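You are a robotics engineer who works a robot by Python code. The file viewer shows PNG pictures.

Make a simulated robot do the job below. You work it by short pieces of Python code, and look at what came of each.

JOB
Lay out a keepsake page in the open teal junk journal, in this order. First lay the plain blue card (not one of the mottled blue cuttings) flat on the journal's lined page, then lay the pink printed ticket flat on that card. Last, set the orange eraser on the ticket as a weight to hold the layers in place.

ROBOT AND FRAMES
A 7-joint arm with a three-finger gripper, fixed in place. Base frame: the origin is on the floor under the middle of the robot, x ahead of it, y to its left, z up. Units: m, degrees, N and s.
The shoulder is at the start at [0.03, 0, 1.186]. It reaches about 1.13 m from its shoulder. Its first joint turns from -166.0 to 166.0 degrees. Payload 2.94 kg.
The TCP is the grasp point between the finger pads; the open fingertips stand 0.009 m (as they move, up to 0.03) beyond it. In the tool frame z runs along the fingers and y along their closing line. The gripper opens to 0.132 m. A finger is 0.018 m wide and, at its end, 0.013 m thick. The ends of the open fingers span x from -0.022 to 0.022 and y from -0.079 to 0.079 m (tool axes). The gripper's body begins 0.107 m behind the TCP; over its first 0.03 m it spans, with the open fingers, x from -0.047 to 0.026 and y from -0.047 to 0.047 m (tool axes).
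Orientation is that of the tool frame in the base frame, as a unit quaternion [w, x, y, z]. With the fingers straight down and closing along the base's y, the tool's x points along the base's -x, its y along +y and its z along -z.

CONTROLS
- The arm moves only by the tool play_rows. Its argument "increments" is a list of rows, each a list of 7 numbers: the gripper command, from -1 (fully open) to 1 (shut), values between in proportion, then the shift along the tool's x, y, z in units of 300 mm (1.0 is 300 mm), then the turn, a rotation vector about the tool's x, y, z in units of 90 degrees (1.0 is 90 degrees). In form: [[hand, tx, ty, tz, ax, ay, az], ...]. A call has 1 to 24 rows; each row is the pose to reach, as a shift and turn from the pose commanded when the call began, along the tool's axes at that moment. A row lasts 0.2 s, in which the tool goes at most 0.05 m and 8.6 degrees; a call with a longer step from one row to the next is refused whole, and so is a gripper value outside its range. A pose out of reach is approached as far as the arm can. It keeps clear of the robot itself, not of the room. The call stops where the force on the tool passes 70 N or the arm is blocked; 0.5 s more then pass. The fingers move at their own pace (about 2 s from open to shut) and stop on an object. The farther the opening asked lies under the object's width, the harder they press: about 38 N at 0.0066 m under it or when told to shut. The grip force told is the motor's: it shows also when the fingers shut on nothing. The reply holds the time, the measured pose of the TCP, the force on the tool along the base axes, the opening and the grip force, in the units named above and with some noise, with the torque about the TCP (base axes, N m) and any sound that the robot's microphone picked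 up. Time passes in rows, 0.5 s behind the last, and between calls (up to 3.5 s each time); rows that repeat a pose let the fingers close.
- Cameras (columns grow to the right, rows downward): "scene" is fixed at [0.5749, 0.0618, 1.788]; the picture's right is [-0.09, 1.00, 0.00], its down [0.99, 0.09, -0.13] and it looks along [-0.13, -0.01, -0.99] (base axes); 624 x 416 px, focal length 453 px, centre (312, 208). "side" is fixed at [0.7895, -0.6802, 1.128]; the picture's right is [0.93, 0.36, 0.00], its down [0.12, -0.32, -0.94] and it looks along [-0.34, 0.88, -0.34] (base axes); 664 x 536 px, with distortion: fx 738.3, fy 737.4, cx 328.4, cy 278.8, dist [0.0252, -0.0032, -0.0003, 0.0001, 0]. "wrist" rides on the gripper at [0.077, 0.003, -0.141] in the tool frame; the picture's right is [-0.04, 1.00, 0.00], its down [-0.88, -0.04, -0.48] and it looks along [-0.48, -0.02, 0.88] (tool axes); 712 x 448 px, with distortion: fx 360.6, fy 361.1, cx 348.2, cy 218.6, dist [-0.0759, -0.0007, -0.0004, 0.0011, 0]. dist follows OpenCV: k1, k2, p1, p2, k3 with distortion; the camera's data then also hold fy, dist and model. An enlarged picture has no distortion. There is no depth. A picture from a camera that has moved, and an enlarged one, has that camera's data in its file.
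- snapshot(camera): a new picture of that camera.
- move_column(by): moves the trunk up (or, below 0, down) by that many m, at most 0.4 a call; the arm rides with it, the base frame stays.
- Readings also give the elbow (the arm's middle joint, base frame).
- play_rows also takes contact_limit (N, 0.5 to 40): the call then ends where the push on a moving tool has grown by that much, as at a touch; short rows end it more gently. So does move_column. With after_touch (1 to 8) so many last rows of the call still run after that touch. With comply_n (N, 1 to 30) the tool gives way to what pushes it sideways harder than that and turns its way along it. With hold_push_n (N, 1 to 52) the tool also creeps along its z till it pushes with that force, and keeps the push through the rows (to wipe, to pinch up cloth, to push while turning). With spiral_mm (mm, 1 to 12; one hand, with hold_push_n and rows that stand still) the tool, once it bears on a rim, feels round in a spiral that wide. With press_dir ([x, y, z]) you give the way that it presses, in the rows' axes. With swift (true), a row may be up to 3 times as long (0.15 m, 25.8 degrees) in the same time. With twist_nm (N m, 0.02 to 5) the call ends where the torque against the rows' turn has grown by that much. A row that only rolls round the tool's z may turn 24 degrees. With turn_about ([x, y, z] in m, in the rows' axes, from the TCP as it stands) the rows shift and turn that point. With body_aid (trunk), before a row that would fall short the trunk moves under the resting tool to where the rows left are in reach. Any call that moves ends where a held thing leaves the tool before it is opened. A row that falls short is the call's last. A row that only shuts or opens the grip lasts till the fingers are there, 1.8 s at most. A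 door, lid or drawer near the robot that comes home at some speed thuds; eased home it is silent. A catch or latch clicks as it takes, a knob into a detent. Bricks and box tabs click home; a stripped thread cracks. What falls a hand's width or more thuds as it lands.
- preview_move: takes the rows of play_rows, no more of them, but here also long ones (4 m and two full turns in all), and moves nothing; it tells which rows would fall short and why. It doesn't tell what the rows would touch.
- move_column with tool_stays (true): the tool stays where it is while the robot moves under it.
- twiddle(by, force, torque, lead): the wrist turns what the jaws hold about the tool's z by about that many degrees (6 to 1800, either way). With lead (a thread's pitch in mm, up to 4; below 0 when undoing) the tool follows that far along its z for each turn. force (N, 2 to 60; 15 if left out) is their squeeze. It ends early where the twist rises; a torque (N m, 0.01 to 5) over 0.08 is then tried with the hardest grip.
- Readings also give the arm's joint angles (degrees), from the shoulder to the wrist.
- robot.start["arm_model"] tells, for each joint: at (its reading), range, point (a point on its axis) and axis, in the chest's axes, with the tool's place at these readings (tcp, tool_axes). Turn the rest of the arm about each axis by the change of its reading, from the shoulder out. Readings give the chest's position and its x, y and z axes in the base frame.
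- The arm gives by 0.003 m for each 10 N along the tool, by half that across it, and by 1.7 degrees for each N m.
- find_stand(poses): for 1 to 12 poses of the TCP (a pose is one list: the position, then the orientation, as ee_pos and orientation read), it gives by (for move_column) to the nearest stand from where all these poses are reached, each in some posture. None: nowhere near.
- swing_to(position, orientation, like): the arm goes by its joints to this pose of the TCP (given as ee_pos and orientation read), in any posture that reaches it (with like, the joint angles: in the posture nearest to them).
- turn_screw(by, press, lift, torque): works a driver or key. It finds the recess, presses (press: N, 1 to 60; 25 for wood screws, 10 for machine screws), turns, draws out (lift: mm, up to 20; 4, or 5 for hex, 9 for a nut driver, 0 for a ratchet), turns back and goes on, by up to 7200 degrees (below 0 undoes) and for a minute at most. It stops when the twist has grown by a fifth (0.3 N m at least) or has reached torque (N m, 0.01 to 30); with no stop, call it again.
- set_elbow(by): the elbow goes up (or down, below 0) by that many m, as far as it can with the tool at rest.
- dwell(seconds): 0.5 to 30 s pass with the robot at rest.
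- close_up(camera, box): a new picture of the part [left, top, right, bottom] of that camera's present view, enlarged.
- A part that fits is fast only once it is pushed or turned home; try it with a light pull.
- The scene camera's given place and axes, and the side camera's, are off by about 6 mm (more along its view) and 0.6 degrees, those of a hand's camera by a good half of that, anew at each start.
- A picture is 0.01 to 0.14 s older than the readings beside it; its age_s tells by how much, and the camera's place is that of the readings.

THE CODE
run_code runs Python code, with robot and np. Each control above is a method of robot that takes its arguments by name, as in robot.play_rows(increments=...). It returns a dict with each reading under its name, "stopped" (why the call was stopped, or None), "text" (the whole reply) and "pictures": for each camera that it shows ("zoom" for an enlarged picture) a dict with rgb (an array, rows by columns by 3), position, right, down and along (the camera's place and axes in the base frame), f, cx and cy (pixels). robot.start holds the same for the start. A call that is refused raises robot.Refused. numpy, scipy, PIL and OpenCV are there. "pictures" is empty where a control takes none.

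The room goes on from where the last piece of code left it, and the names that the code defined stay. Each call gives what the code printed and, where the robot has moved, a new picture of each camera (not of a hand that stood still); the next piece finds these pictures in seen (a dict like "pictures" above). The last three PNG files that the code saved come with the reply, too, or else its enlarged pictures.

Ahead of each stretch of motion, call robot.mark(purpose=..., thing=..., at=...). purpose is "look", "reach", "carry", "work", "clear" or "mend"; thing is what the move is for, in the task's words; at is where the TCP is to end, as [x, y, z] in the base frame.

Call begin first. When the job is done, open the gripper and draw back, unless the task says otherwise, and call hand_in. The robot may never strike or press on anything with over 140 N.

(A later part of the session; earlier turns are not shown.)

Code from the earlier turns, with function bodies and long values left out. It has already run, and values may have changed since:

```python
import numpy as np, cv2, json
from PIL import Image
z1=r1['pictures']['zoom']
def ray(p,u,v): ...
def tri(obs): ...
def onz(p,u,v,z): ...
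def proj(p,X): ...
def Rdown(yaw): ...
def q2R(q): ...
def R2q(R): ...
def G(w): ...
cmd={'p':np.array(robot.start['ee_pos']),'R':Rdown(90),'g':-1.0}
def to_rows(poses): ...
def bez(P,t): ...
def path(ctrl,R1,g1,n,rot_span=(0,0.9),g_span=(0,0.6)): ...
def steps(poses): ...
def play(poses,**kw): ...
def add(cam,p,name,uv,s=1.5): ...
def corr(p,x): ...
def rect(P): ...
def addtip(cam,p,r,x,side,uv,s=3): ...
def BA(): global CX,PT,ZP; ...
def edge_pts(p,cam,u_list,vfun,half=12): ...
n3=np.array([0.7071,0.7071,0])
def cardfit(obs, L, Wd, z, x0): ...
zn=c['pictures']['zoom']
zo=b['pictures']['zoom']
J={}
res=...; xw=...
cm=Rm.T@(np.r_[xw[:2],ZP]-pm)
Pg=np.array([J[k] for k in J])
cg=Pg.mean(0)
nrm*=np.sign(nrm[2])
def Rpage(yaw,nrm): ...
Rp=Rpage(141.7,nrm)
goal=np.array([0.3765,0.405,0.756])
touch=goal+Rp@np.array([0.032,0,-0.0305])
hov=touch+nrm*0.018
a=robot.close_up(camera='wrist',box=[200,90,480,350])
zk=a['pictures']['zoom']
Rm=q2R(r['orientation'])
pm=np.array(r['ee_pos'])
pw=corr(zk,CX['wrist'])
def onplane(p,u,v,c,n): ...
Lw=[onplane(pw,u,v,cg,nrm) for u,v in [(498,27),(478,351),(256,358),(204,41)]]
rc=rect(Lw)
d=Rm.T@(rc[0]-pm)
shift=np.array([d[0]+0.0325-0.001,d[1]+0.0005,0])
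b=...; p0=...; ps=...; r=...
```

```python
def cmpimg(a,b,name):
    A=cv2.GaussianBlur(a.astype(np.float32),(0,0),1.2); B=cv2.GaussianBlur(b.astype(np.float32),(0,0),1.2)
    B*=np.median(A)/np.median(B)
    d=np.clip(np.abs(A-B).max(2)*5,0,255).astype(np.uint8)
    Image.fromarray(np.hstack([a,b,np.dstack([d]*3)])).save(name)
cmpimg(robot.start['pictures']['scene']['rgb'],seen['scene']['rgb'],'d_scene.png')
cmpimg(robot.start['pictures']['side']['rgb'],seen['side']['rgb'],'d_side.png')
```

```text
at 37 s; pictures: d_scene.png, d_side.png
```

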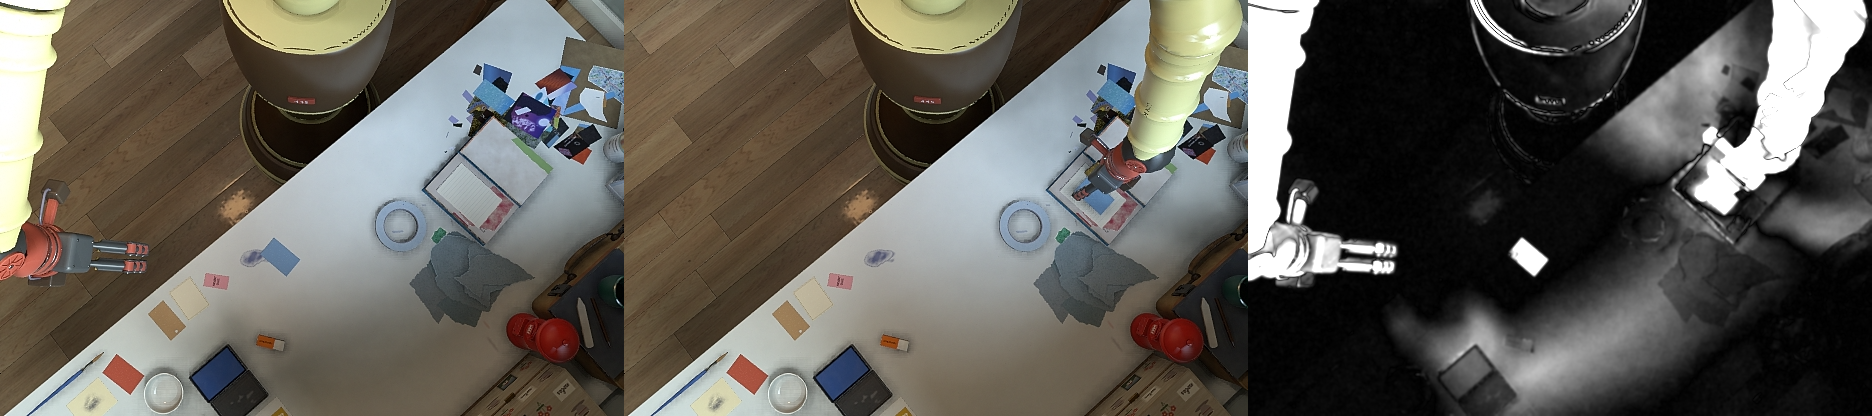

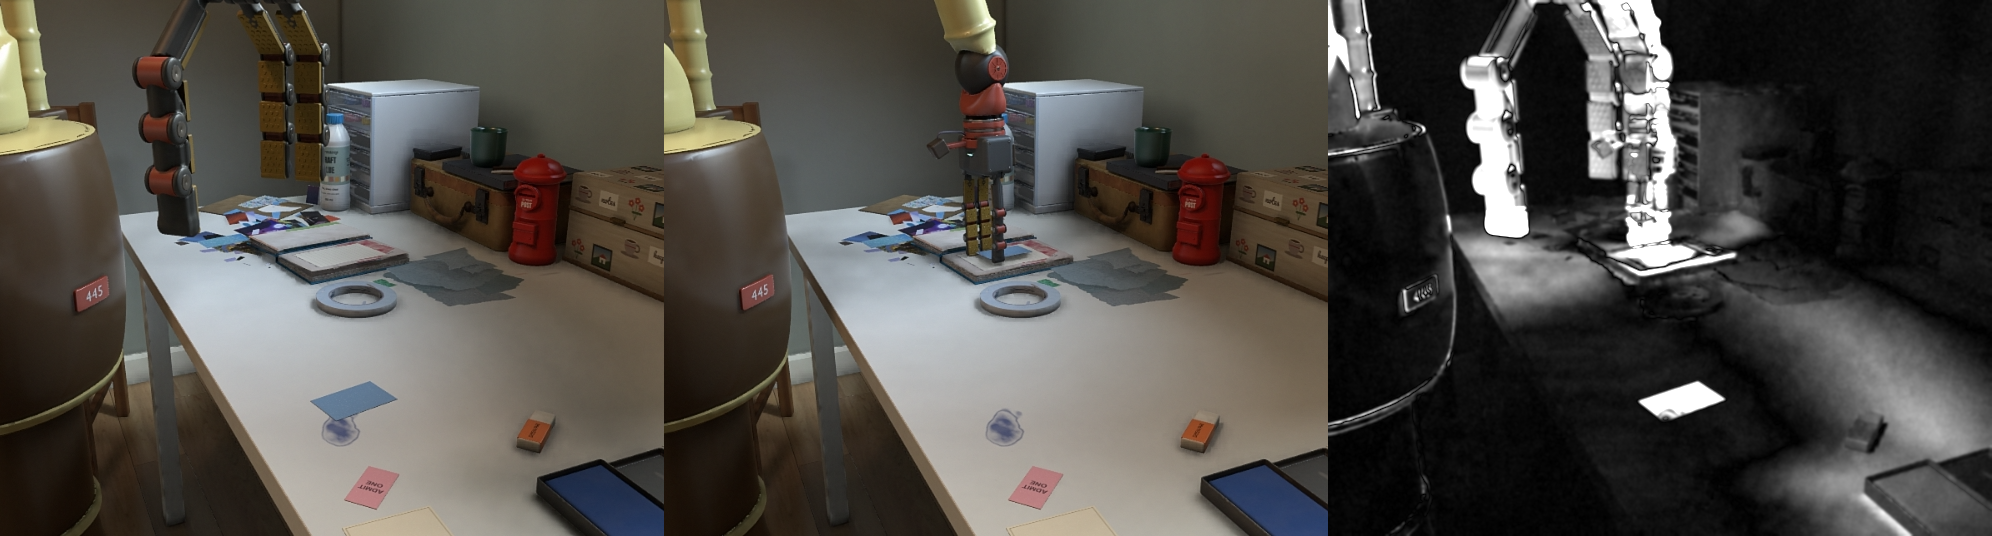

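```python
b=robot.close_up(camera='side',box=[270,225,420,290]); zo2=b['pictures']['zoom']
c=robot.close_up(camera='scene',box=[415,145,535,250]); zn2=c['pictures']['zoom']
b=robot.close_up(camera='side',box=[295,235,375,285]); zl=b['pictures']['zoom']
```

```text
at 37 s; pictures: 107_zoom.png, 108_zoom.png, 109_zoom.png
```

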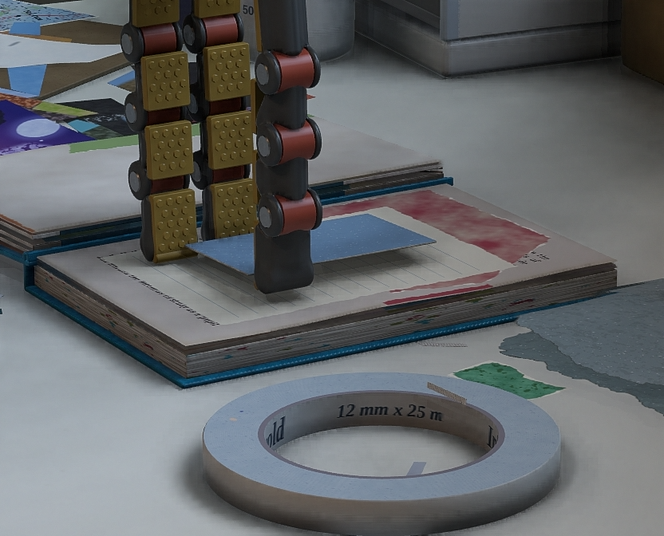

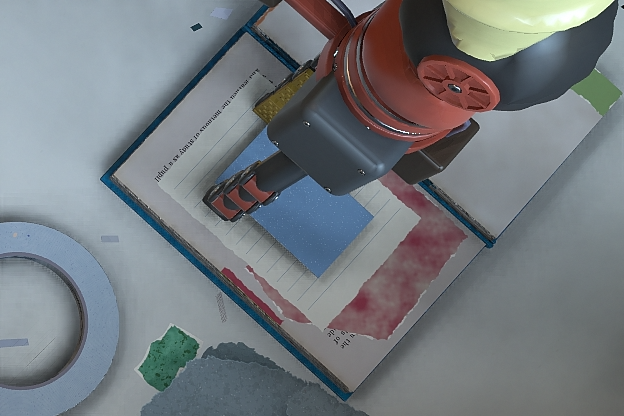

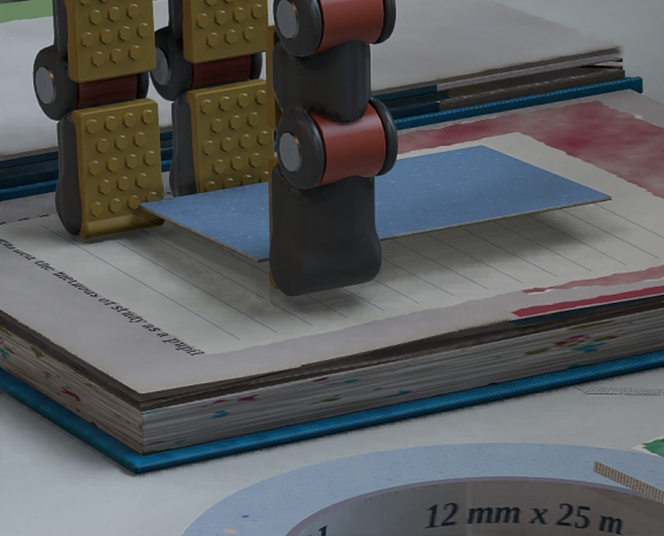

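```python
off=np.array([0.002,0.0015,0.0007])
# resync the commanded pose: on the row's line where the tool got
R=cmd['R']; zgot=(R.T@(np.array(r['ee_pos'])-pm))[2]; print(zgot)
cmd['p']=p0+R@(shift+[0,0,zgot]); print(cmd['p'])
robot.mark(purpose='clear',thing='plain blue card',at=[0.357,0.379,0.788])
e=cmd['p']+R@np.array([0,0,-0.0008])
ps=[(e,R,cmd['g']),(e,R,G(0.060)),(e,R,G(0.060))]
r=play(ps)
b=robot.close_up(camera='side',box=[295,235,375,285]); zl=b['pictures']['zoom']
```

```text
0.017182277969372106
[0.3583 0.3793 0.7875]
time: 38.1
ee_pos: [0.3569, 0.3788, 0.787]
orientation: [0.008, -0.435, 0.9, -0.024]
wrist_force: [0.9, 0.0, -0.2]
mean force: [-0.05, 0.09, 0.03]
moment: [0.0, 0.0, 0.01]
opening: 0.0602
finger_force: 0.1
joint angles: [-50.7, 23.5, 46.1, 90.2, -8.3, 20.3, 7.0]
elbow: [0.2277, 0.2445, 1.4315]
joints allow a turn about the tool's z of: [160.0, -180.0]
trunk travel left (down, up): [-0.25, 0.29]
chest position: [0.0049, 0.0059, 1.1848]
chest axes: [[1.0, 0.0, -0.0033], [0.0, 1.0, -0.0042], [0.0033, 0.0042, 1.0]]
at 38 s; pictures: scene, wrist, side, 111_zoom.png
```

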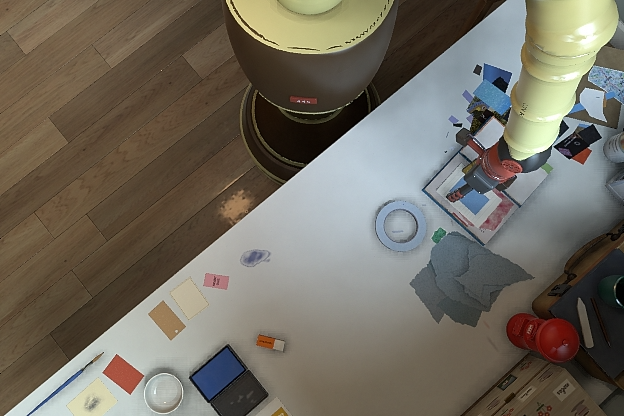

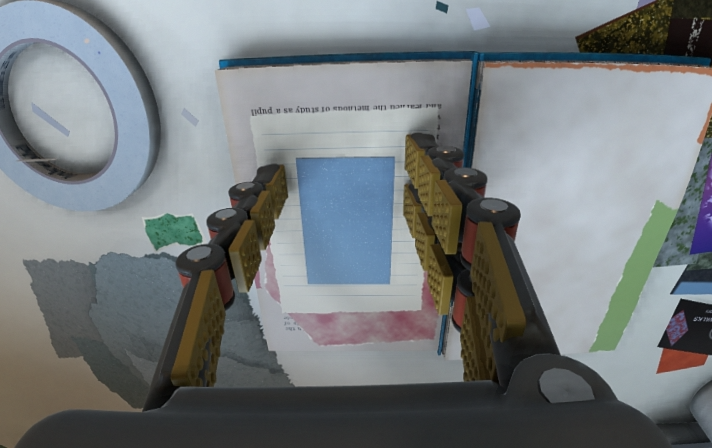

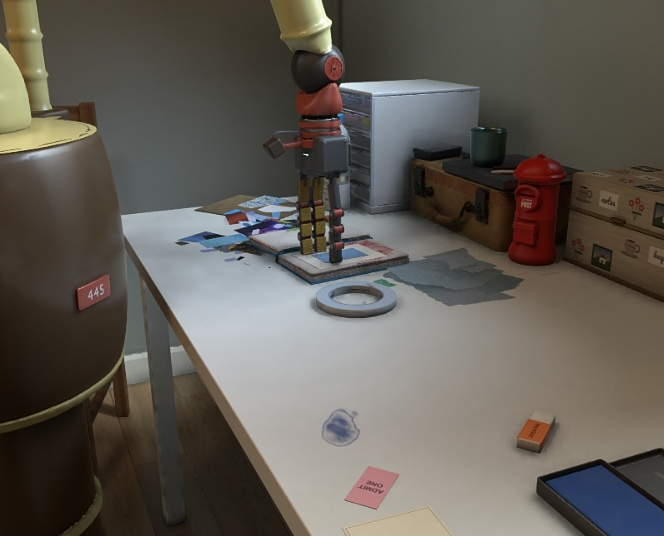

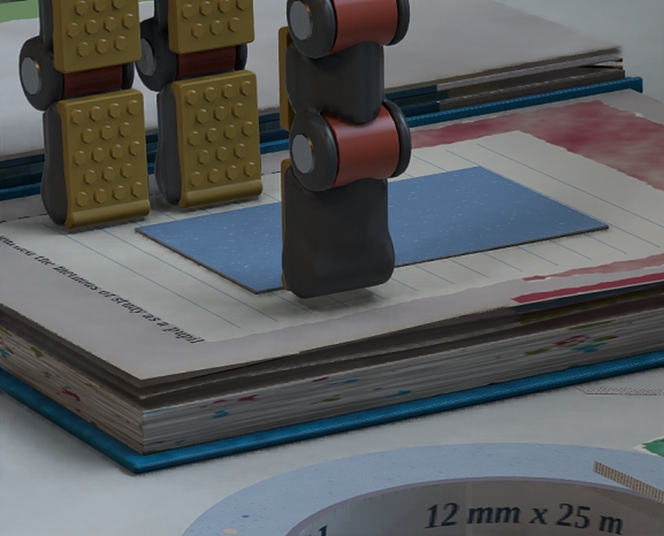

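```python
tk=rect([PT[k] for k in 'PQRS']); print(tk)
sc=corr(z1,CX['scene']); print('cream',[onz(sc,u,v,ZP) for u,v in [(140,164),(197,243),(136,288),(81,208)]])
off=np.array([0.0015,0.0005,0])
Rt=Rdown(180); tp=tk[0]+Rdown(176)@np.array([-0.009,-0.0025,0]); tp[2]=0.768
hov=tp+off+[0,0,0.012]
robot.mark(purpose='reach',thing='pink printed ticket',at=[float(x) for x in tp])
p0=cmd['p'].copy()
ps=path([p0+nrm*0.10,p0+nrm*0.09+[0.01,-0.02,0],[0.50,0.11,0.86],hov+[-0.02,0.05,0.08],hov+[0,0,0.06],hov],Rt,G(0.005),20,rot_span=(0.15,0.9),g_span=(0.2,0.6))
print(steps(ps)); print(robot.preview_move(increments=to_rows(ps))['text'])
r=play(ps)
a=robot.close_up(camera='wrist',box=[250,70,440,250]); zk=a['pictures']['zoom']
b=robot.close_up(camera='side',box=[315,425,435,520]); zl=b['pictures']['zoom']
c=robot.close_up(camera='scene',box=[415,145,535,250]); zn2=c['pictures']['zoom']
```

```text
(array([ 0.6192, -0.1607,  0.7392]), np.float64(0.055339210281257475), np.float64(0.029949105303338157), np.float64(85.8592843129385), np.float64(-3.9936517096208894))
cream [array([ 0.6153, -0.2224,  0.7392]), array([ 0.6731, -0.1699,  0.7392]), array([ 0.7118, -0.2139,  0.7392]), array([ 0.6537, -0.2651,  0.7392])]
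(np.float64(0.046891603932764446), np.float64(3.556554348873694))
every row is in reach
time: 43.2
ee_pos: [0.6242, -0.1519, 0.7765]
orientation: [0.001, 0.709, -0.705, 0.001]
wrist_force: [-0.6, 0.6, -1.1]
moment: [-0.01, -0.01, -0.02]
opening: 0.0057
finger_force: 0.1
joint angles: [14.3, 37.9, 35.9, 76.0, -0.2, 29.9, -104.3]
elbow: [0.3819, -0.0892, 1.3857]
joints allow a turn about the tool's z of: [270.0, -60.0]
trunk travel left (down, up): [-0.25, 0.29]
chest position: [0.0068, -0.0009, 1.1847]
chest axes: [[1.0, 0.0, -0.0056], [0.0, 1.0, 0.0004], [0.0056, -0.0004, 1.0]]
at 43 s; pictures: scene, wrist, side, 115_zoom.png, 116_zoom.png, 117_zoom.png
```

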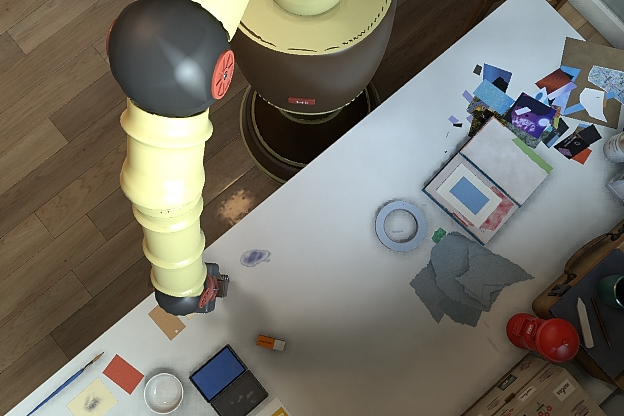

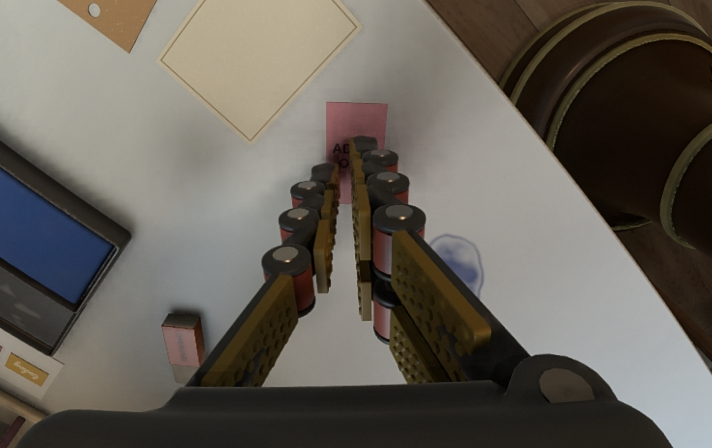

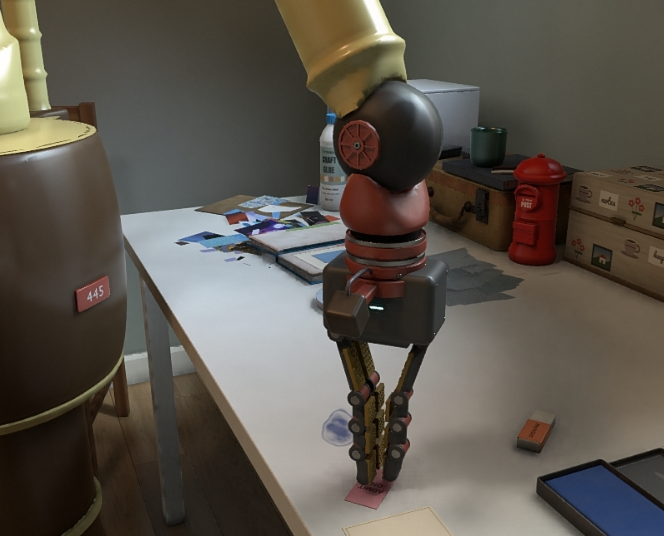

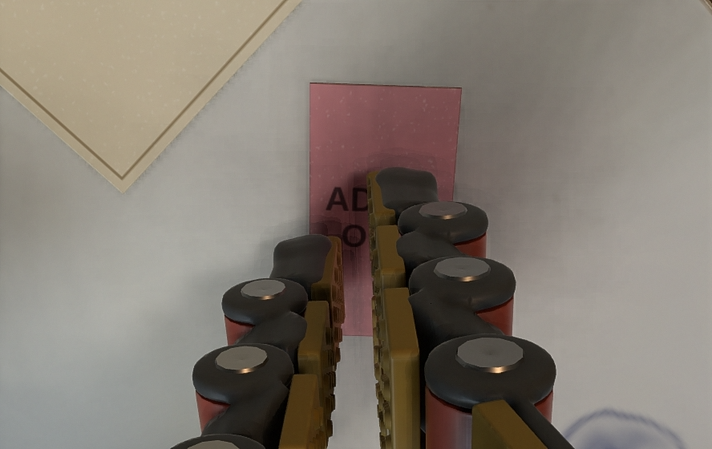

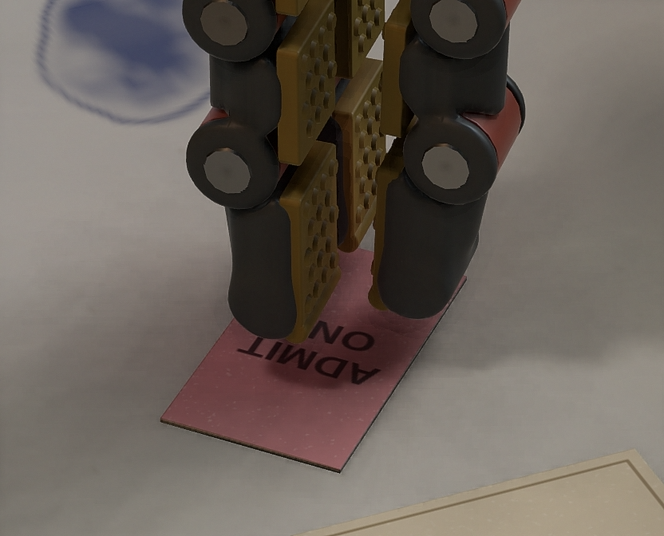

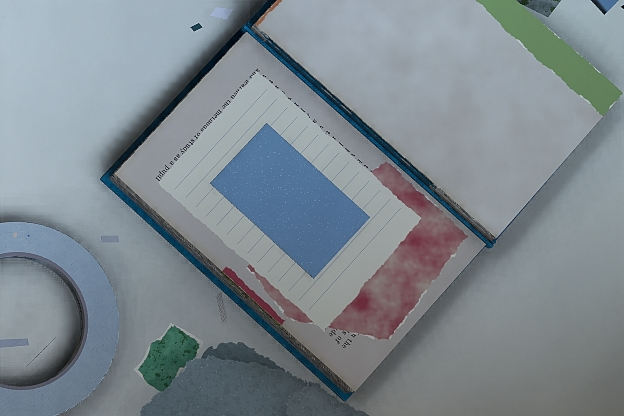

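```python
xw,res,Cn=cardfit([('wrist',zk,'A',(462,88)),('wrist',zk,'D',(310,83))],0.0553,0.030,ZP,[0.62,-0.16,86])
Rm=q2R(r['orientation']); pm=np.array(r['ee_pos'])
cm=Rm.T@(np.r_[xw[:2],ZP]-pm); print(xw,res,cm)
p0=cmd['p'].copy(); R=cmd['R']; dy=cm[1]-0.0022
ps=[(p0+R@np.array([0,dy*min(1,z/0.005),z]),R,cmd['g']) for z in (0.003,0.0055,0.007,0.0082,0.0094,0.0106,0.0118,0.013)]
r=play(ps,contact_limit=2.5)
cmd['p']=p0+R@np.array([0,dy,pm[2]-r['ee_pos'][2]]); print(cmd['p'])
```

```text
[ 0.6178 -0.1606 86.116 ] [-0. -0.  0.  0.] [0.0086 0.0065 0.0373]
time: 45.0
ee_pos: [0.6184, -0.1534, 0.7675]
orientation: [0.001, 0.709, -0.705, 0.001]
wrist_force: [-0.7, 0.2, 0.2]
moment: [-0.01, -0.01, -0.04]
opening: 0.0057
finger_force: 0.2
joint angles: [14.6, 38.2, 36.4, 76.2, -0.1, 28.8, -104.7]
elbow: [0.3848, -0.0926, 1.3764]
joints allow a turn about the tool's z of: [270.0, -60.0]
trunk travel left (down, up): [-0.25, 0.29]
chest position: [0.0069, -0.0009, 1.1847]
chest axes: [[1.0, 0.0, -0.0057], [0.0, 1.0, 0.0005], [0.0057, -0.0005, 1.0]]
stopped in row 7: the force on the tool changed by as much as was asked; the commanded pose now lies on the row's line, as far along as the tool got
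[ 0.6195 -0.1514  0.771 ]
at 45 s; pictures: scene, wrist, side
```

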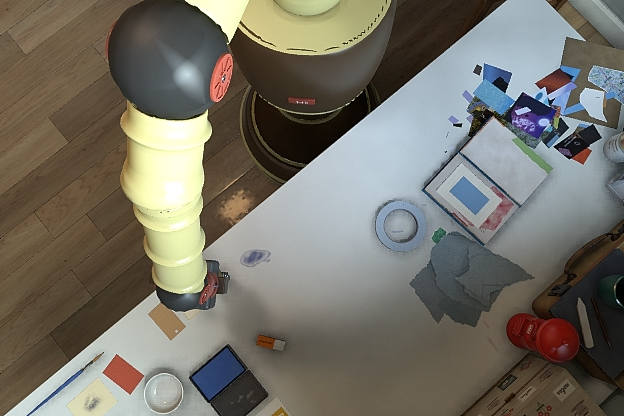

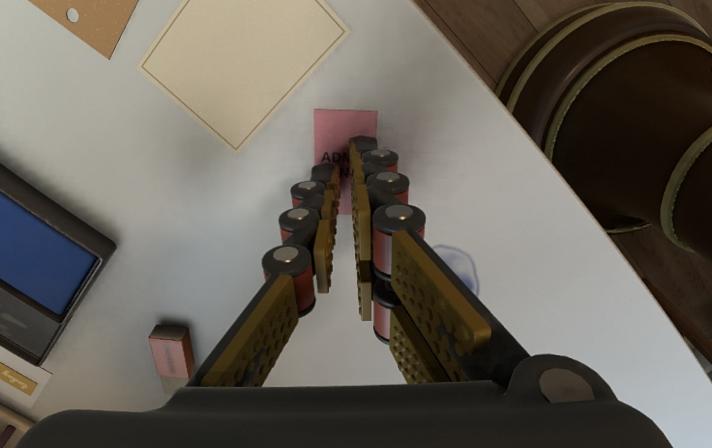

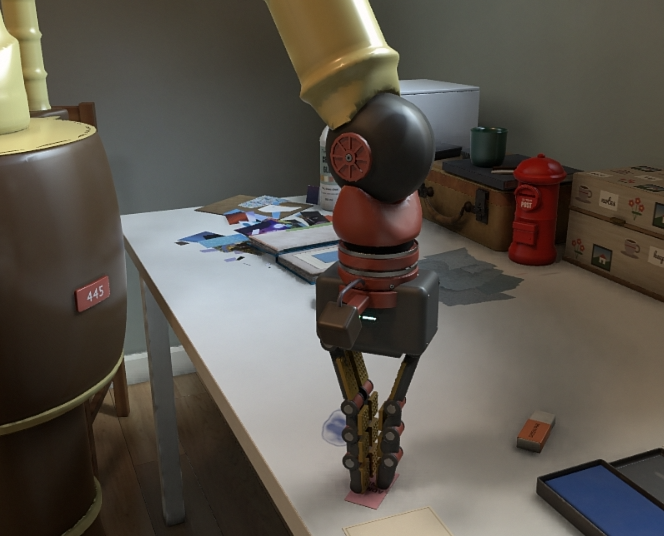

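```python
cmd['p']=np.array([0.6190,-0.1528,0.7675]); cmd['R']=Rdown(180.2)
p0=cmd['p'].copy(); R0=cmd['R']; piv=np.array([0.006,0,0])
cen=p0+R0@piv; N=12; ps=[(p0,R0,cmd['g'])]
def ease(u,a=0.28):
    u=float(np.clip(u,0,1)); v=1/(1-a)
    return v*u*u/(2*a) if u<a else (1-v*(1-u)**2/(2*a) if u>1-a else v*(u-a/2))
for i in range(1,N+1):
    Ri=Rdown(180.2-36*ease(i/N/0.8)); ps.append((cen-n3*0.060*ease(i/N)-Ri@piv,Ri,cmd['g']))
print(steps(ps),ps[-1][0])
robot.mark(purpose='work',thing='pink printed ticket',at=[float(x) for x in ps[-1][0]])
r=play(ps,hold_push_n=4)
a=robot.close_up(camera='wrist',box=[250,80,440,260]); zk=a['pictures']['zoom']
b=robot.close_up(camera='side',box=[265,440,385,535]); zl=b['pictures']['zoom']
```

```text
(np.float64(0.006855878498977626), np.float64(5.208333333333333)) [ 0.5801 -0.1964  0.7675]
time: 48.2
ee_pos: [0.5798, -0.1973, 0.768]
orientation: [0.001, -0.456, 0.89, 0.003]
wrist_force: [0.9, 0.7, 2.8]
moment: [0.04, -0.03, 0.01]
opening: 0.0051
finger_force: 0.4
joint angles: [19.9, 35.7, 38.1, 79.5, 0.6, 26.5, -74.7]
elbow: [0.3664, -0.1219, 1.3913]
joints allow a turn about the tool's z of: [240.0, -90.0]
trunk travel left (down, up): [-0.25, 0.29]
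chest position: [0.0066, -0.0003, 1.1856]
chest axes: [[1.0, 0.0, -0.0051], [0.0, 1.0, 0.0005], [0.0051, -0.0005, 1.0]]
at 48 s; pictures: scene, wrist, side, 122_zoom.png, 123_zoom.png
```

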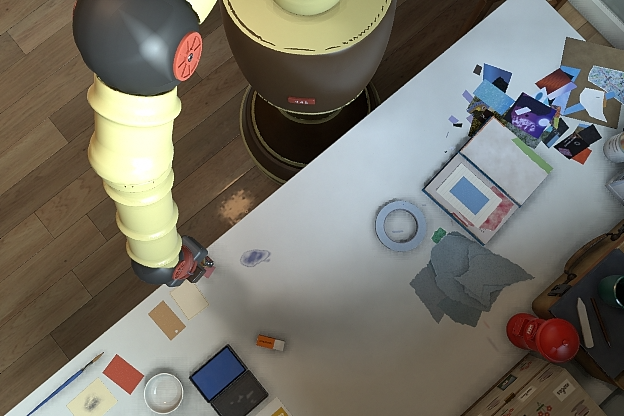

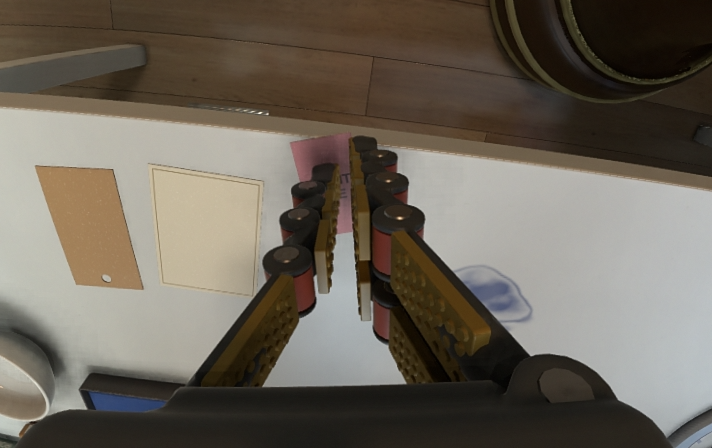

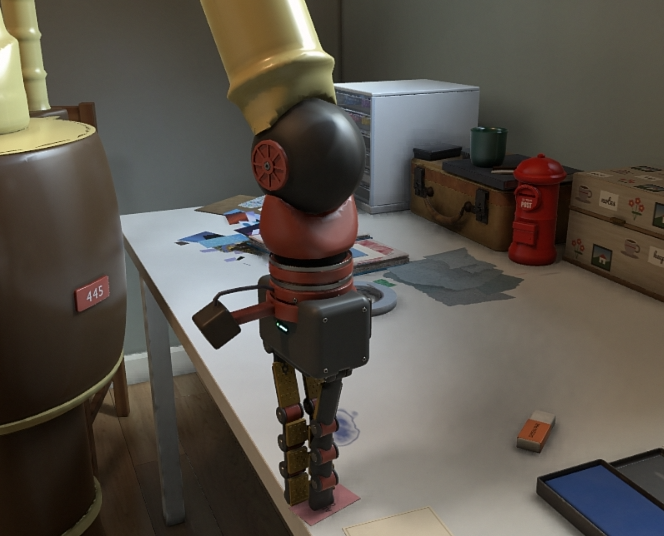

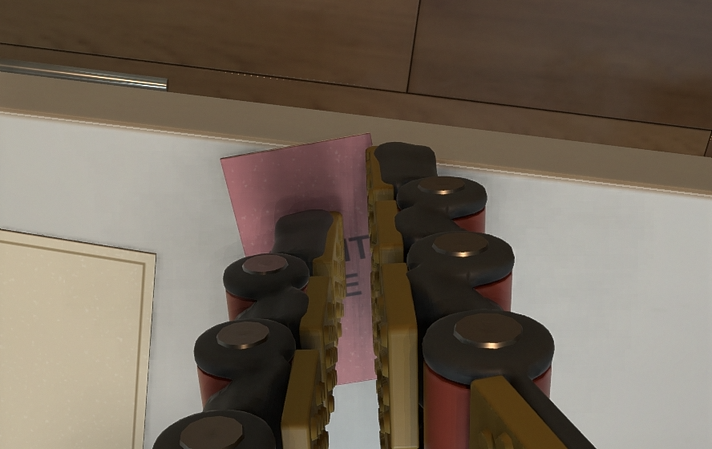

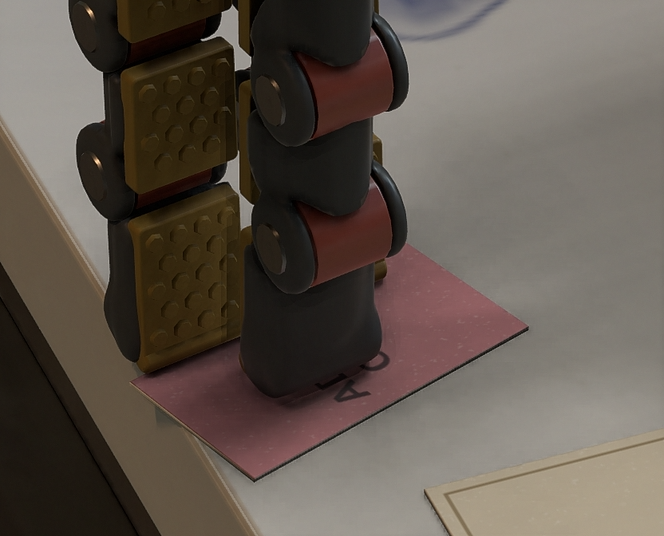

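```python
xs,res,Cn=cardfit([('side',zl,'A',(130,382)),('side',zl,'C',(528,327)),('side',zl,'D',(253,479))],0.0553,0.030,ZP,[0.58,-0.2,62])
es=np.mean([onz(corr(zl,CX['side']),u,v,ZP-0.0008)@n3 for u,v in [(5,120),(262,535)]])
print(xs,res,es,'mid inside white',xs[:2]@n3[:2]-es)
xw,res,Cn=cardfit([('wrist',zk,'A',(370,134)),('wrist',zk,'D',(220,158))],0.0553,0.030,ZP,[0.58,-0.2,62])
ew=np.mean([onz(corr(zk,CX['wrist']),u,v,ZP-0.0008)@n3 for u,v in [(5,113),(200,136),(520,175),(700,197)]])
Rm=q2R(r['orientation']); pm=np.array(r['ee_pos'])
print(xw,res,ew,'mid inside white',xw[:2]@n3[:2]-ew,'in tool',Rm.T@(np.r_[xw[:2],ZP]-pm))
```

```text
[ 0.5885 -0.1978 61.7602] [ 0.   0.1 -0.1  0.2  0.1 -0.3] 0.2510959781281361 mid inside white 0.025142343562817415
[ 0.5894 -0.196  61.0825] [ 0.1 -0.  -0.1  0. ] 0.2521680269534343 mid inside white 0.02595909527840179 in tool [-0.0065 -0.0071  0.0288]
at 48 s; pictures: none, as the robot has not moved
```

```python
cmd['p']=np.array([0.5800,-0.1970,0.7670]); cmd['R']=Rdown(144.2)
p0=cmd['p'].copy(); Rc=Rdown(151.5)
tgt=np.array([0.589,-0.197,0])+Rc@np.array([-0.011,-0.001,0]); tgt[2]=0.7670
robot.mark(purpose='reach',thing='pink printed ticket',at=[float(x) for x in tgt])
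ps=path([p0+[0,0,0.010],tgt+[0,0,0.012],tgt+[0,0,0.001]],Rc,cmd['g'],5,rot_span=(0.1,0.9))+[(tgt,Rc,cmd['g'])]
print(np.array([p[0] for p in ps]))
r=play(ps)
a=robot.close_up(camera='wrist',box=[250,70,440,250]); zk=a['pictures']['zoom']
```

```text
[[ 0.5804 -0.1968  0.7696]
 [ 0.5844 -0.1943  0.7744]
 [ 0.5906 -0.1906  0.7751]
 [ 0.5948 -0.188   0.7706]
 [ 0.5951 -0.1878  0.768 ]
 [ 0.5951 -0.1878  0.767 ]]
time: 49.7
ee_pos: [0.5936, -0.1871, 0.7683]
orientation: [0.0, -0.51, 0.86, -0.001]
wrist_force: [-0.9, -0.1, 1.1]
moment: [-0.03, 0.0, 0.0]
opening: 0.0051
finger_force: 0.0
joint angles: [18.5, 36.6, 37.5, 78.3, 0.1, 27.1, -80.0]
elbow: [0.3737, -0.1141, 1.3879]
joints allow a turn about the tool's z of: [250.0, -90.0]
trunk travel left (down, up): [-0.25, 0.29]
chest position: [0.0068, -0.0005, 1.1856]
chest axes: [[1.0, 0.0, -0.0052], [0.0, 1.0, 0.0007], [0.0052, -0.0007, 1.0]]
at 50 s; pictures: scene, wrist, side, 126_zoom.png
```

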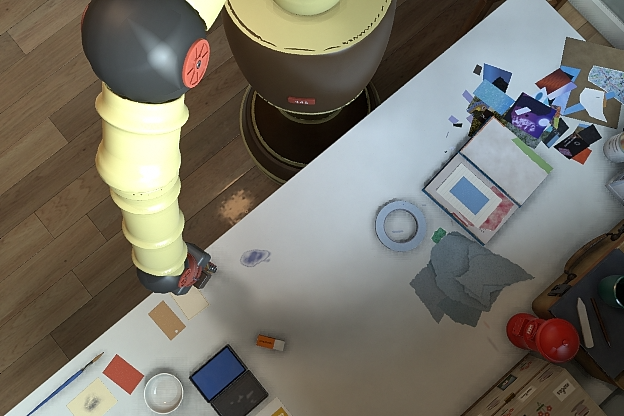

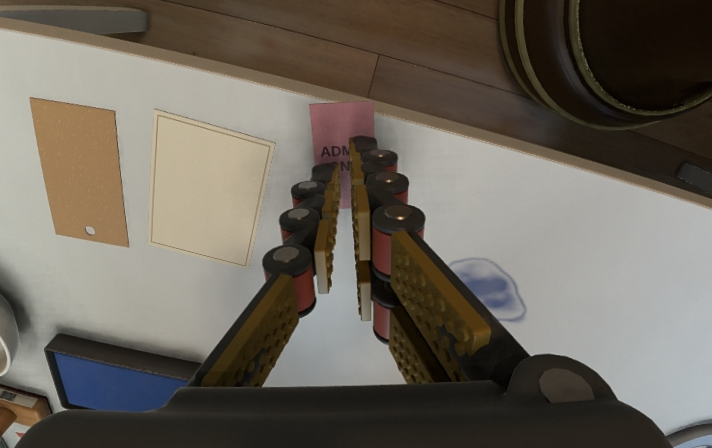

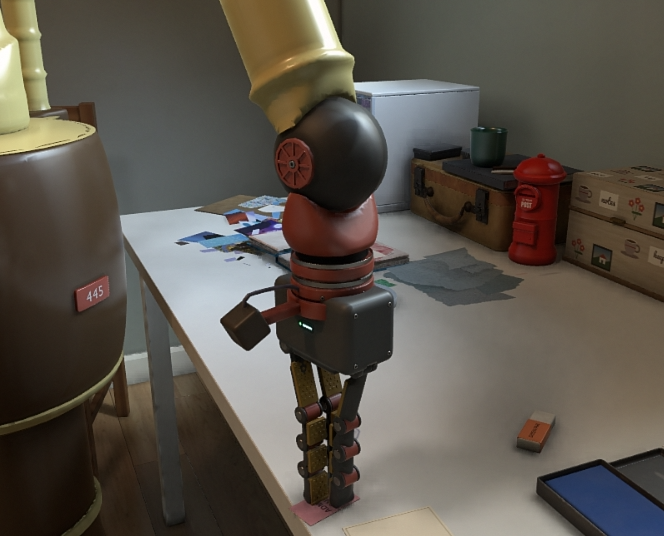

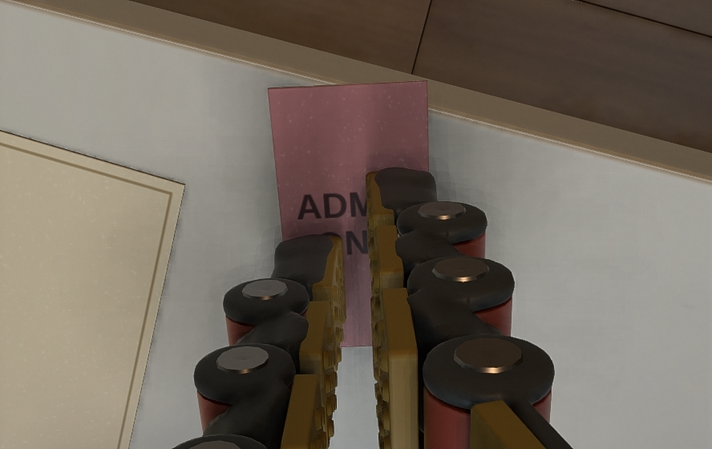

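```python
p0=cmd['p'].copy(); e=p0-n3*0.026
robot.mark(purpose='work',thing='pink printed ticket',at=[float(x) for x in e])
ps=[(p0,cmd['R'],cmd['g'])]+path([e],Rdown(148),cmd['g'],6,rot_span=(0,1))
r=play(ps,hold_push_n=4)
a=robot.close_up(camera='wrist',box=[250,80,440,260]); zk=a['pictures']['zoom']
b=robot.close_up(camera='side',box=[250,445,370,535]); zl=b['pictures']['zoom']
```

```text
time: 51.4
ee_pos: [0.5772, -0.2056, 0.7684]
orientation: [0.002, -0.485, 0.874, 0.001]
wrist_force: [0.7, 0.7, 3.7]
moment: [0.02, -0.02, 0.02]
opening: 0.0046
finger_force: 0.1
joint angles: [20.8, 35.6, 38.2, 79.6, 0.8, 26.2, -79.5]
elbow: [0.3614, -0.1278, 1.3871]
joints allow a turn about the tool's z of: [250.0, -90.0]
trunk travel left (down, up): [-0.25, 0.29]
chest position: [0.0064, -0.0005, 1.1856]
chest axes: [[1.0, 0.0, -0.0049], [0.0, 1.0, 0.0007], [0.0049, -0.0007, 1.0]]
at 51 s; pictures: scene, wrist, side, 129_zoom.png, 130_zoom.png
```

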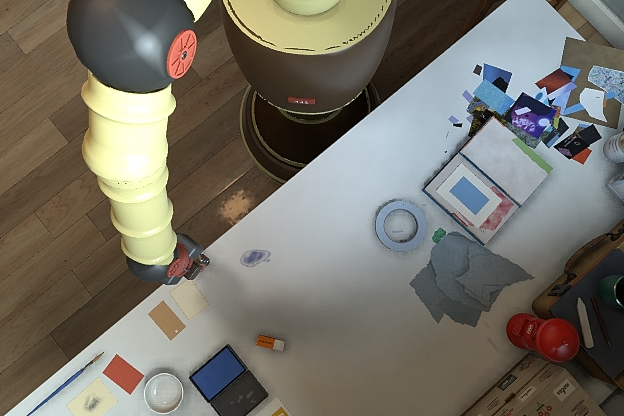

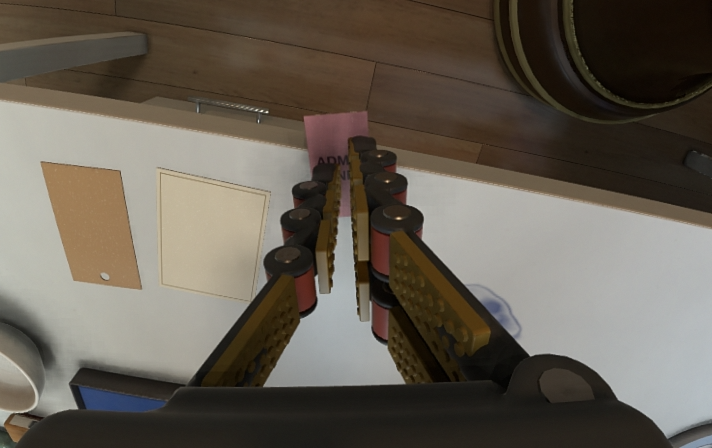

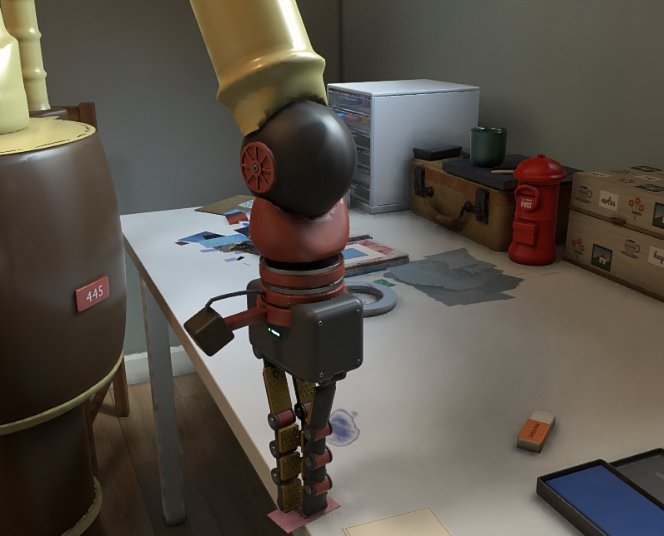

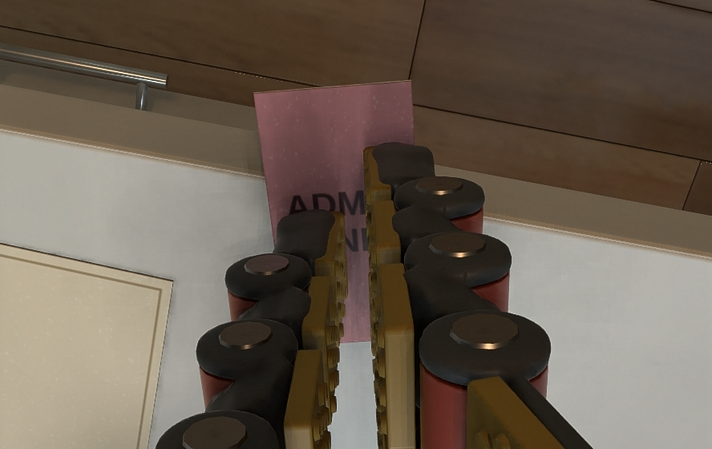

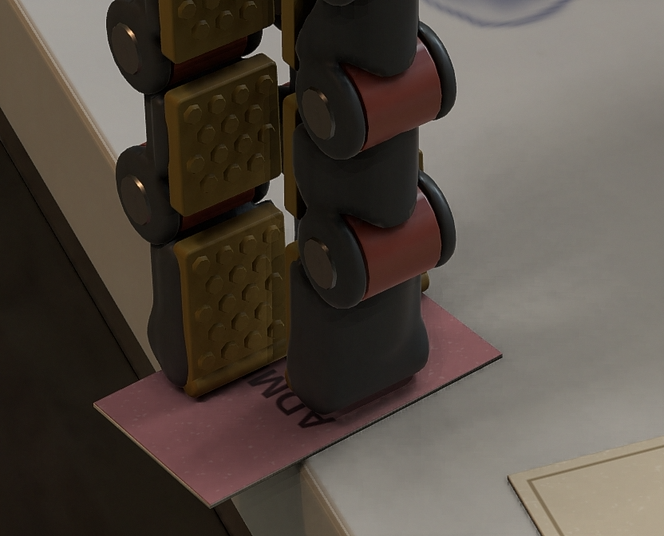

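```python
xs,res,Cn=cardfit([('side',zl,'A',(93,404)),('side',zl,'C',(502,355)),('side',zl,'D',(210,506))],0.0553,0.030,ZP,[0.58,-0.2,62])
es=np.mean([onz(corr(zl,CX['side']),u,v,ZP-0.0008)@n3 for u,v in [(5+35,0),(310,462),(358,535)]][1:])
print(xs,res,es,'mid inside white',xs[:2]@n3[:2]-es)
xw,res,Cn=cardfit([('wrist',zk,'A',(411,80)),('wrist',zk,'D',(253,92))],0.0553,0.030,ZP,[0.58,-0.2,62])
ew=np.mean([onz(corr(zk,CX['wrist']),u,v,ZP-0.0008)@n3 for u,v in [(5,132),(250,176),(520,224),(700,256)]])
Rm=q2R(r['orientation']); pm=np.array(r['ee_pos'])
print(xw,res,ew,'mid inside white',xw[:2]@n3[:2]-ew,'in tool',Rm.T@(np.r_[xw[:2],ZP]-pm))
Rg=Rdown(xw[2]+90)
for s in (0.024,0.025,0.026,0.027):
    t=np.r_[xw[:2],0]+Rg@np.array([s,0,0])
    print(s,[round((ew-0.0015-(t+Rg@np.array([x,y,0]))@n3)*1000,1) for x,y in [(-0.0222,0.015),(-0.0095,-0.030),(-0.0095,-0.026)]])
```

```text
[ 0.5756 -0.2129 60.1523] [ 0.8  0.2 -0.5 -0.  -0.3 -0.1] 0.25131440616664885 mid inside white 0.005211729696438072
[ 0.5759 -0.2116 60.1006] [-0.4  0.   0.4 -0.1] 0.2515126592939184 mid inside white 0.0060736727434752 in tool [ 0.0059 -0.0021  0.0292]
0.024 [np.float64(-1.9), np.float64(-1.4), np.float64(-0.3)]
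0.025 [np.float64(-1.0), np.float64(-0.4), np.float64(0.6)]
0.026 [np.float64(0.0), np.float64(0.5), np.float64(1.6)]
0.027 [np.float64(1.0), np.float64(1.5), np.float64(2.5)]
at 51 s; pictures: none, as the robot has not moved
```

```python
cmd['p']=np.array([0.5768,-0.2061,0.7674]); cmd['R']=Rdown(148)
Rg=Rdown(150.1); tg=np.array([0.5757,-0.2120,0])+Rg@np.array([0.027,0,0]); tg[2]=0.7748
robot.mark(purpose='reach',thing='pink printed ticket',at=[float(tg[0]),float(tg[1]),0.764])
p0=cmd['p'].copy()
ps=[(p0+[0,0,0.005],cmd['R'],cmd['g'])]
keep=dict(cmd); cmd['p']=p0+[0,0,0.005]
ps+=path([p0+[0,0,0.012],tg+[0,0,0.005],tg],Rg,G(0.039),5,rot_span=(0,1),g_span=(0,0.2)); cmd.update(keep)
r=play(ps)
a=robot.close_up(camera='wrist',box=[260,120,430,290]); zk=a['pictures']['zoom']
b=robot.close_up(camera='side',box=[235,445,355,535]); zl=b['pictures']['zoom']
```

```text
time: 52.9
ee_pos: [0.5604, -0.2358, 0.7734]
orientation: [0.002, -0.5, 0.866, 0.002]
wrist_force: [0.4, -0.1, 0.0]
moment: [0.04, 0.02, 0.0]
opening: 0.0388
finger_force: 0.1
joint angles: [24.1, 34.7, 38.4, 80.4, 0.5, 26.3, -84.4]
elbow: [0.3522, -0.143, 1.3969]
joints allow a turn about the tool's z of: [250.0, -80.0]
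trunk travel left (down, up): [-0.25, 0.29]
chest position: [0.0067, -0.0004, 1.1848]
chest axes: [[1.0, 0.0001, -0.0051], [-0.0001, 1.0, 0.0013], [0.0051, -0.0013, 1.0]]
at 53 s; pictures: scene, wrist, side, 133_zoom.png, 134_zoom.png
```

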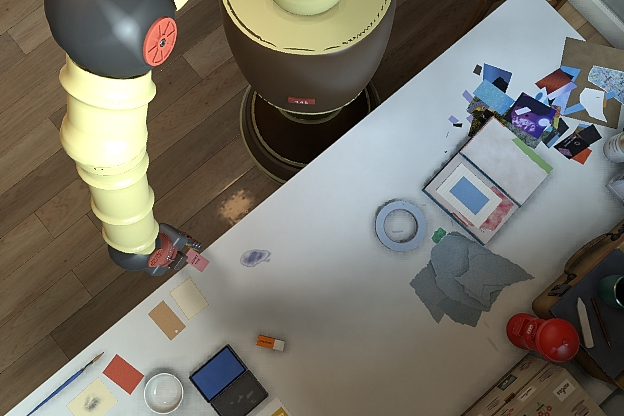

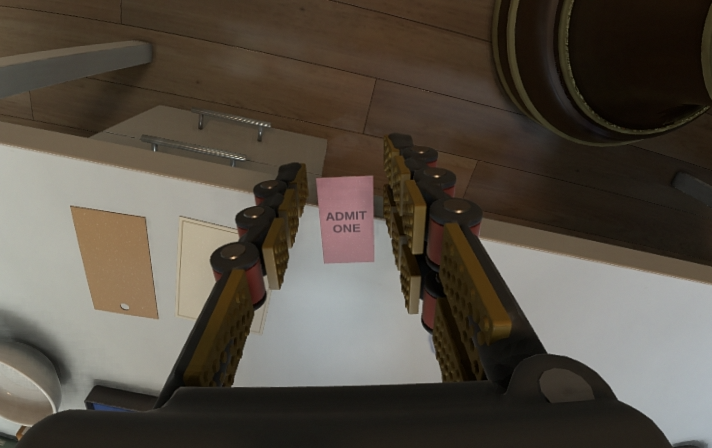

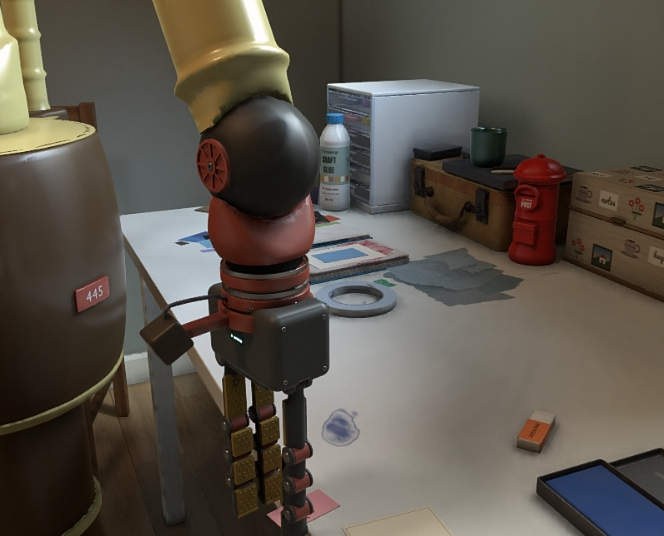

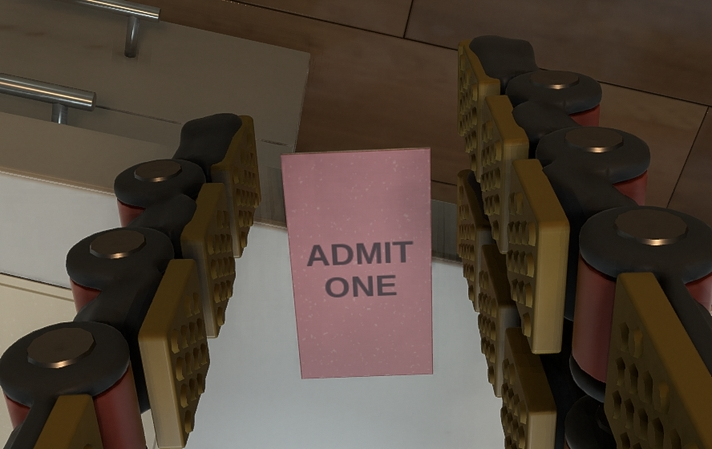

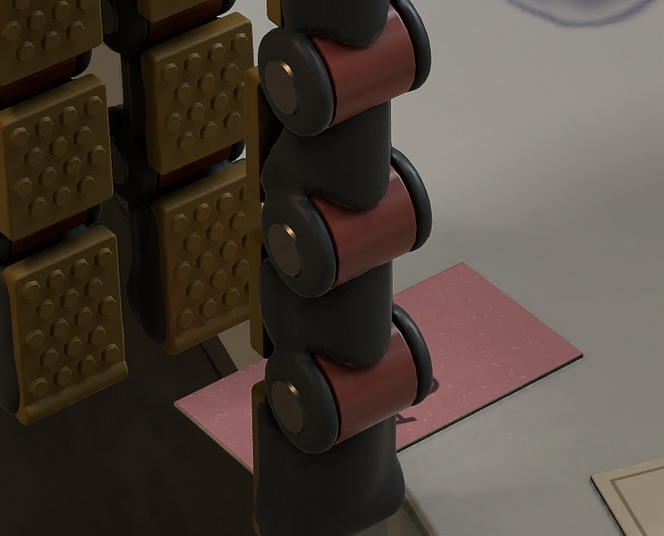

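```python
xw,res,Cn=cardfit([('wrist',zk,'A',(430,147)),('wrist',zk,'B',(433,374)),('wrist',zk,'C',(301,378)),('wrist',zk,'D',(281,155))],0.0553,0.030,ZP,[0.58,-0.2,60])
ew=np.mean([onz(corr(zk,CX['wrist']),u,v,ZP-0.0008)@n3 for u,v in [(5,173),(100,193),(270,227),(447,263)]])
Rm=q2R(r['orientation']); pm=np.array(r['ee_pos'])
cm=Rm.T@(np.r_[xw[:2],ZP]-pm)
clr=[ew-0.0015-(pm+Rm@np.array([x,y+cm[1],0.03]))@n3 for x,y in [(-0.0222,0.015),(-0.0095,-0.028)]]
print(xw,res,ew,'ticket in tool',cm,'clearance',clr)
dx=float(np.clip(0.0012-min(clr),-0.001,0.002))
if abs(cm[1])<0.003:
    p0=cmd['p'].copy(); e=p0+Rm@np.array([dx,cm[1],0]); e[2]=p0[2]-(pm[2]-0.7640)
    ps=[(np.r_[(p0+(e-p0)*min(1,2*f))[:2],p0[2]+(e[2]-p0[2])*f],cmd['R'],cmd['g']) for f in (0.35,0.7,1.0)]
    r=play(ps,contact_limit=3)
    a=robot.close_up(camera='wrist',box=[260,120,430,290]); zk=a['pictures']['zoom']
    b=robot.close_up(camera='side',box=[235,445,355,535]); zl=b['pictures']['zoom']
```

```text
[ 0.5756 -0.2122 60.1627] [ 0.5  0.3  0.2  0.6  0.3  1.2 -1.  -1.6] 0.25129132994054104 ticket in tool [-0.0279 -0.0014  0.0343] clearance [np.float64(0.002187413386665532), np.float64(0.003323978678576006)]
time: 53.9
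ee_pos: [0.5612, -0.2368, 0.764]
orientation: [0.001, -0.5, 0.866, 0.001]
wrist_force: [-0.2, 0.5, 0.8]
moment: [0.01, 0.04, 0.05]
opening: 0.0388
finger_force: 0.1
joint angles: [24.0, 35.8, 38.5, 79.6, 0.3, 25.8, -84.2]
elbow: [0.3565, -0.143, 1.3881]
joints allow a turn about the tool's z of: [250.0, -80.0]
trunk travel left (down, up): [-0.25, 0.29]
chest position: [0.0068, -0.0003, 1.1848]
chest axes: [[1.0, 0.0, -0.0052], [0.0, 1.0, 0.0012], [0.0052, -0.0012, 1.0]]
at 54 s; pictures: scene, wrist, side, 137_zoom.png, 138_zoom.png
```

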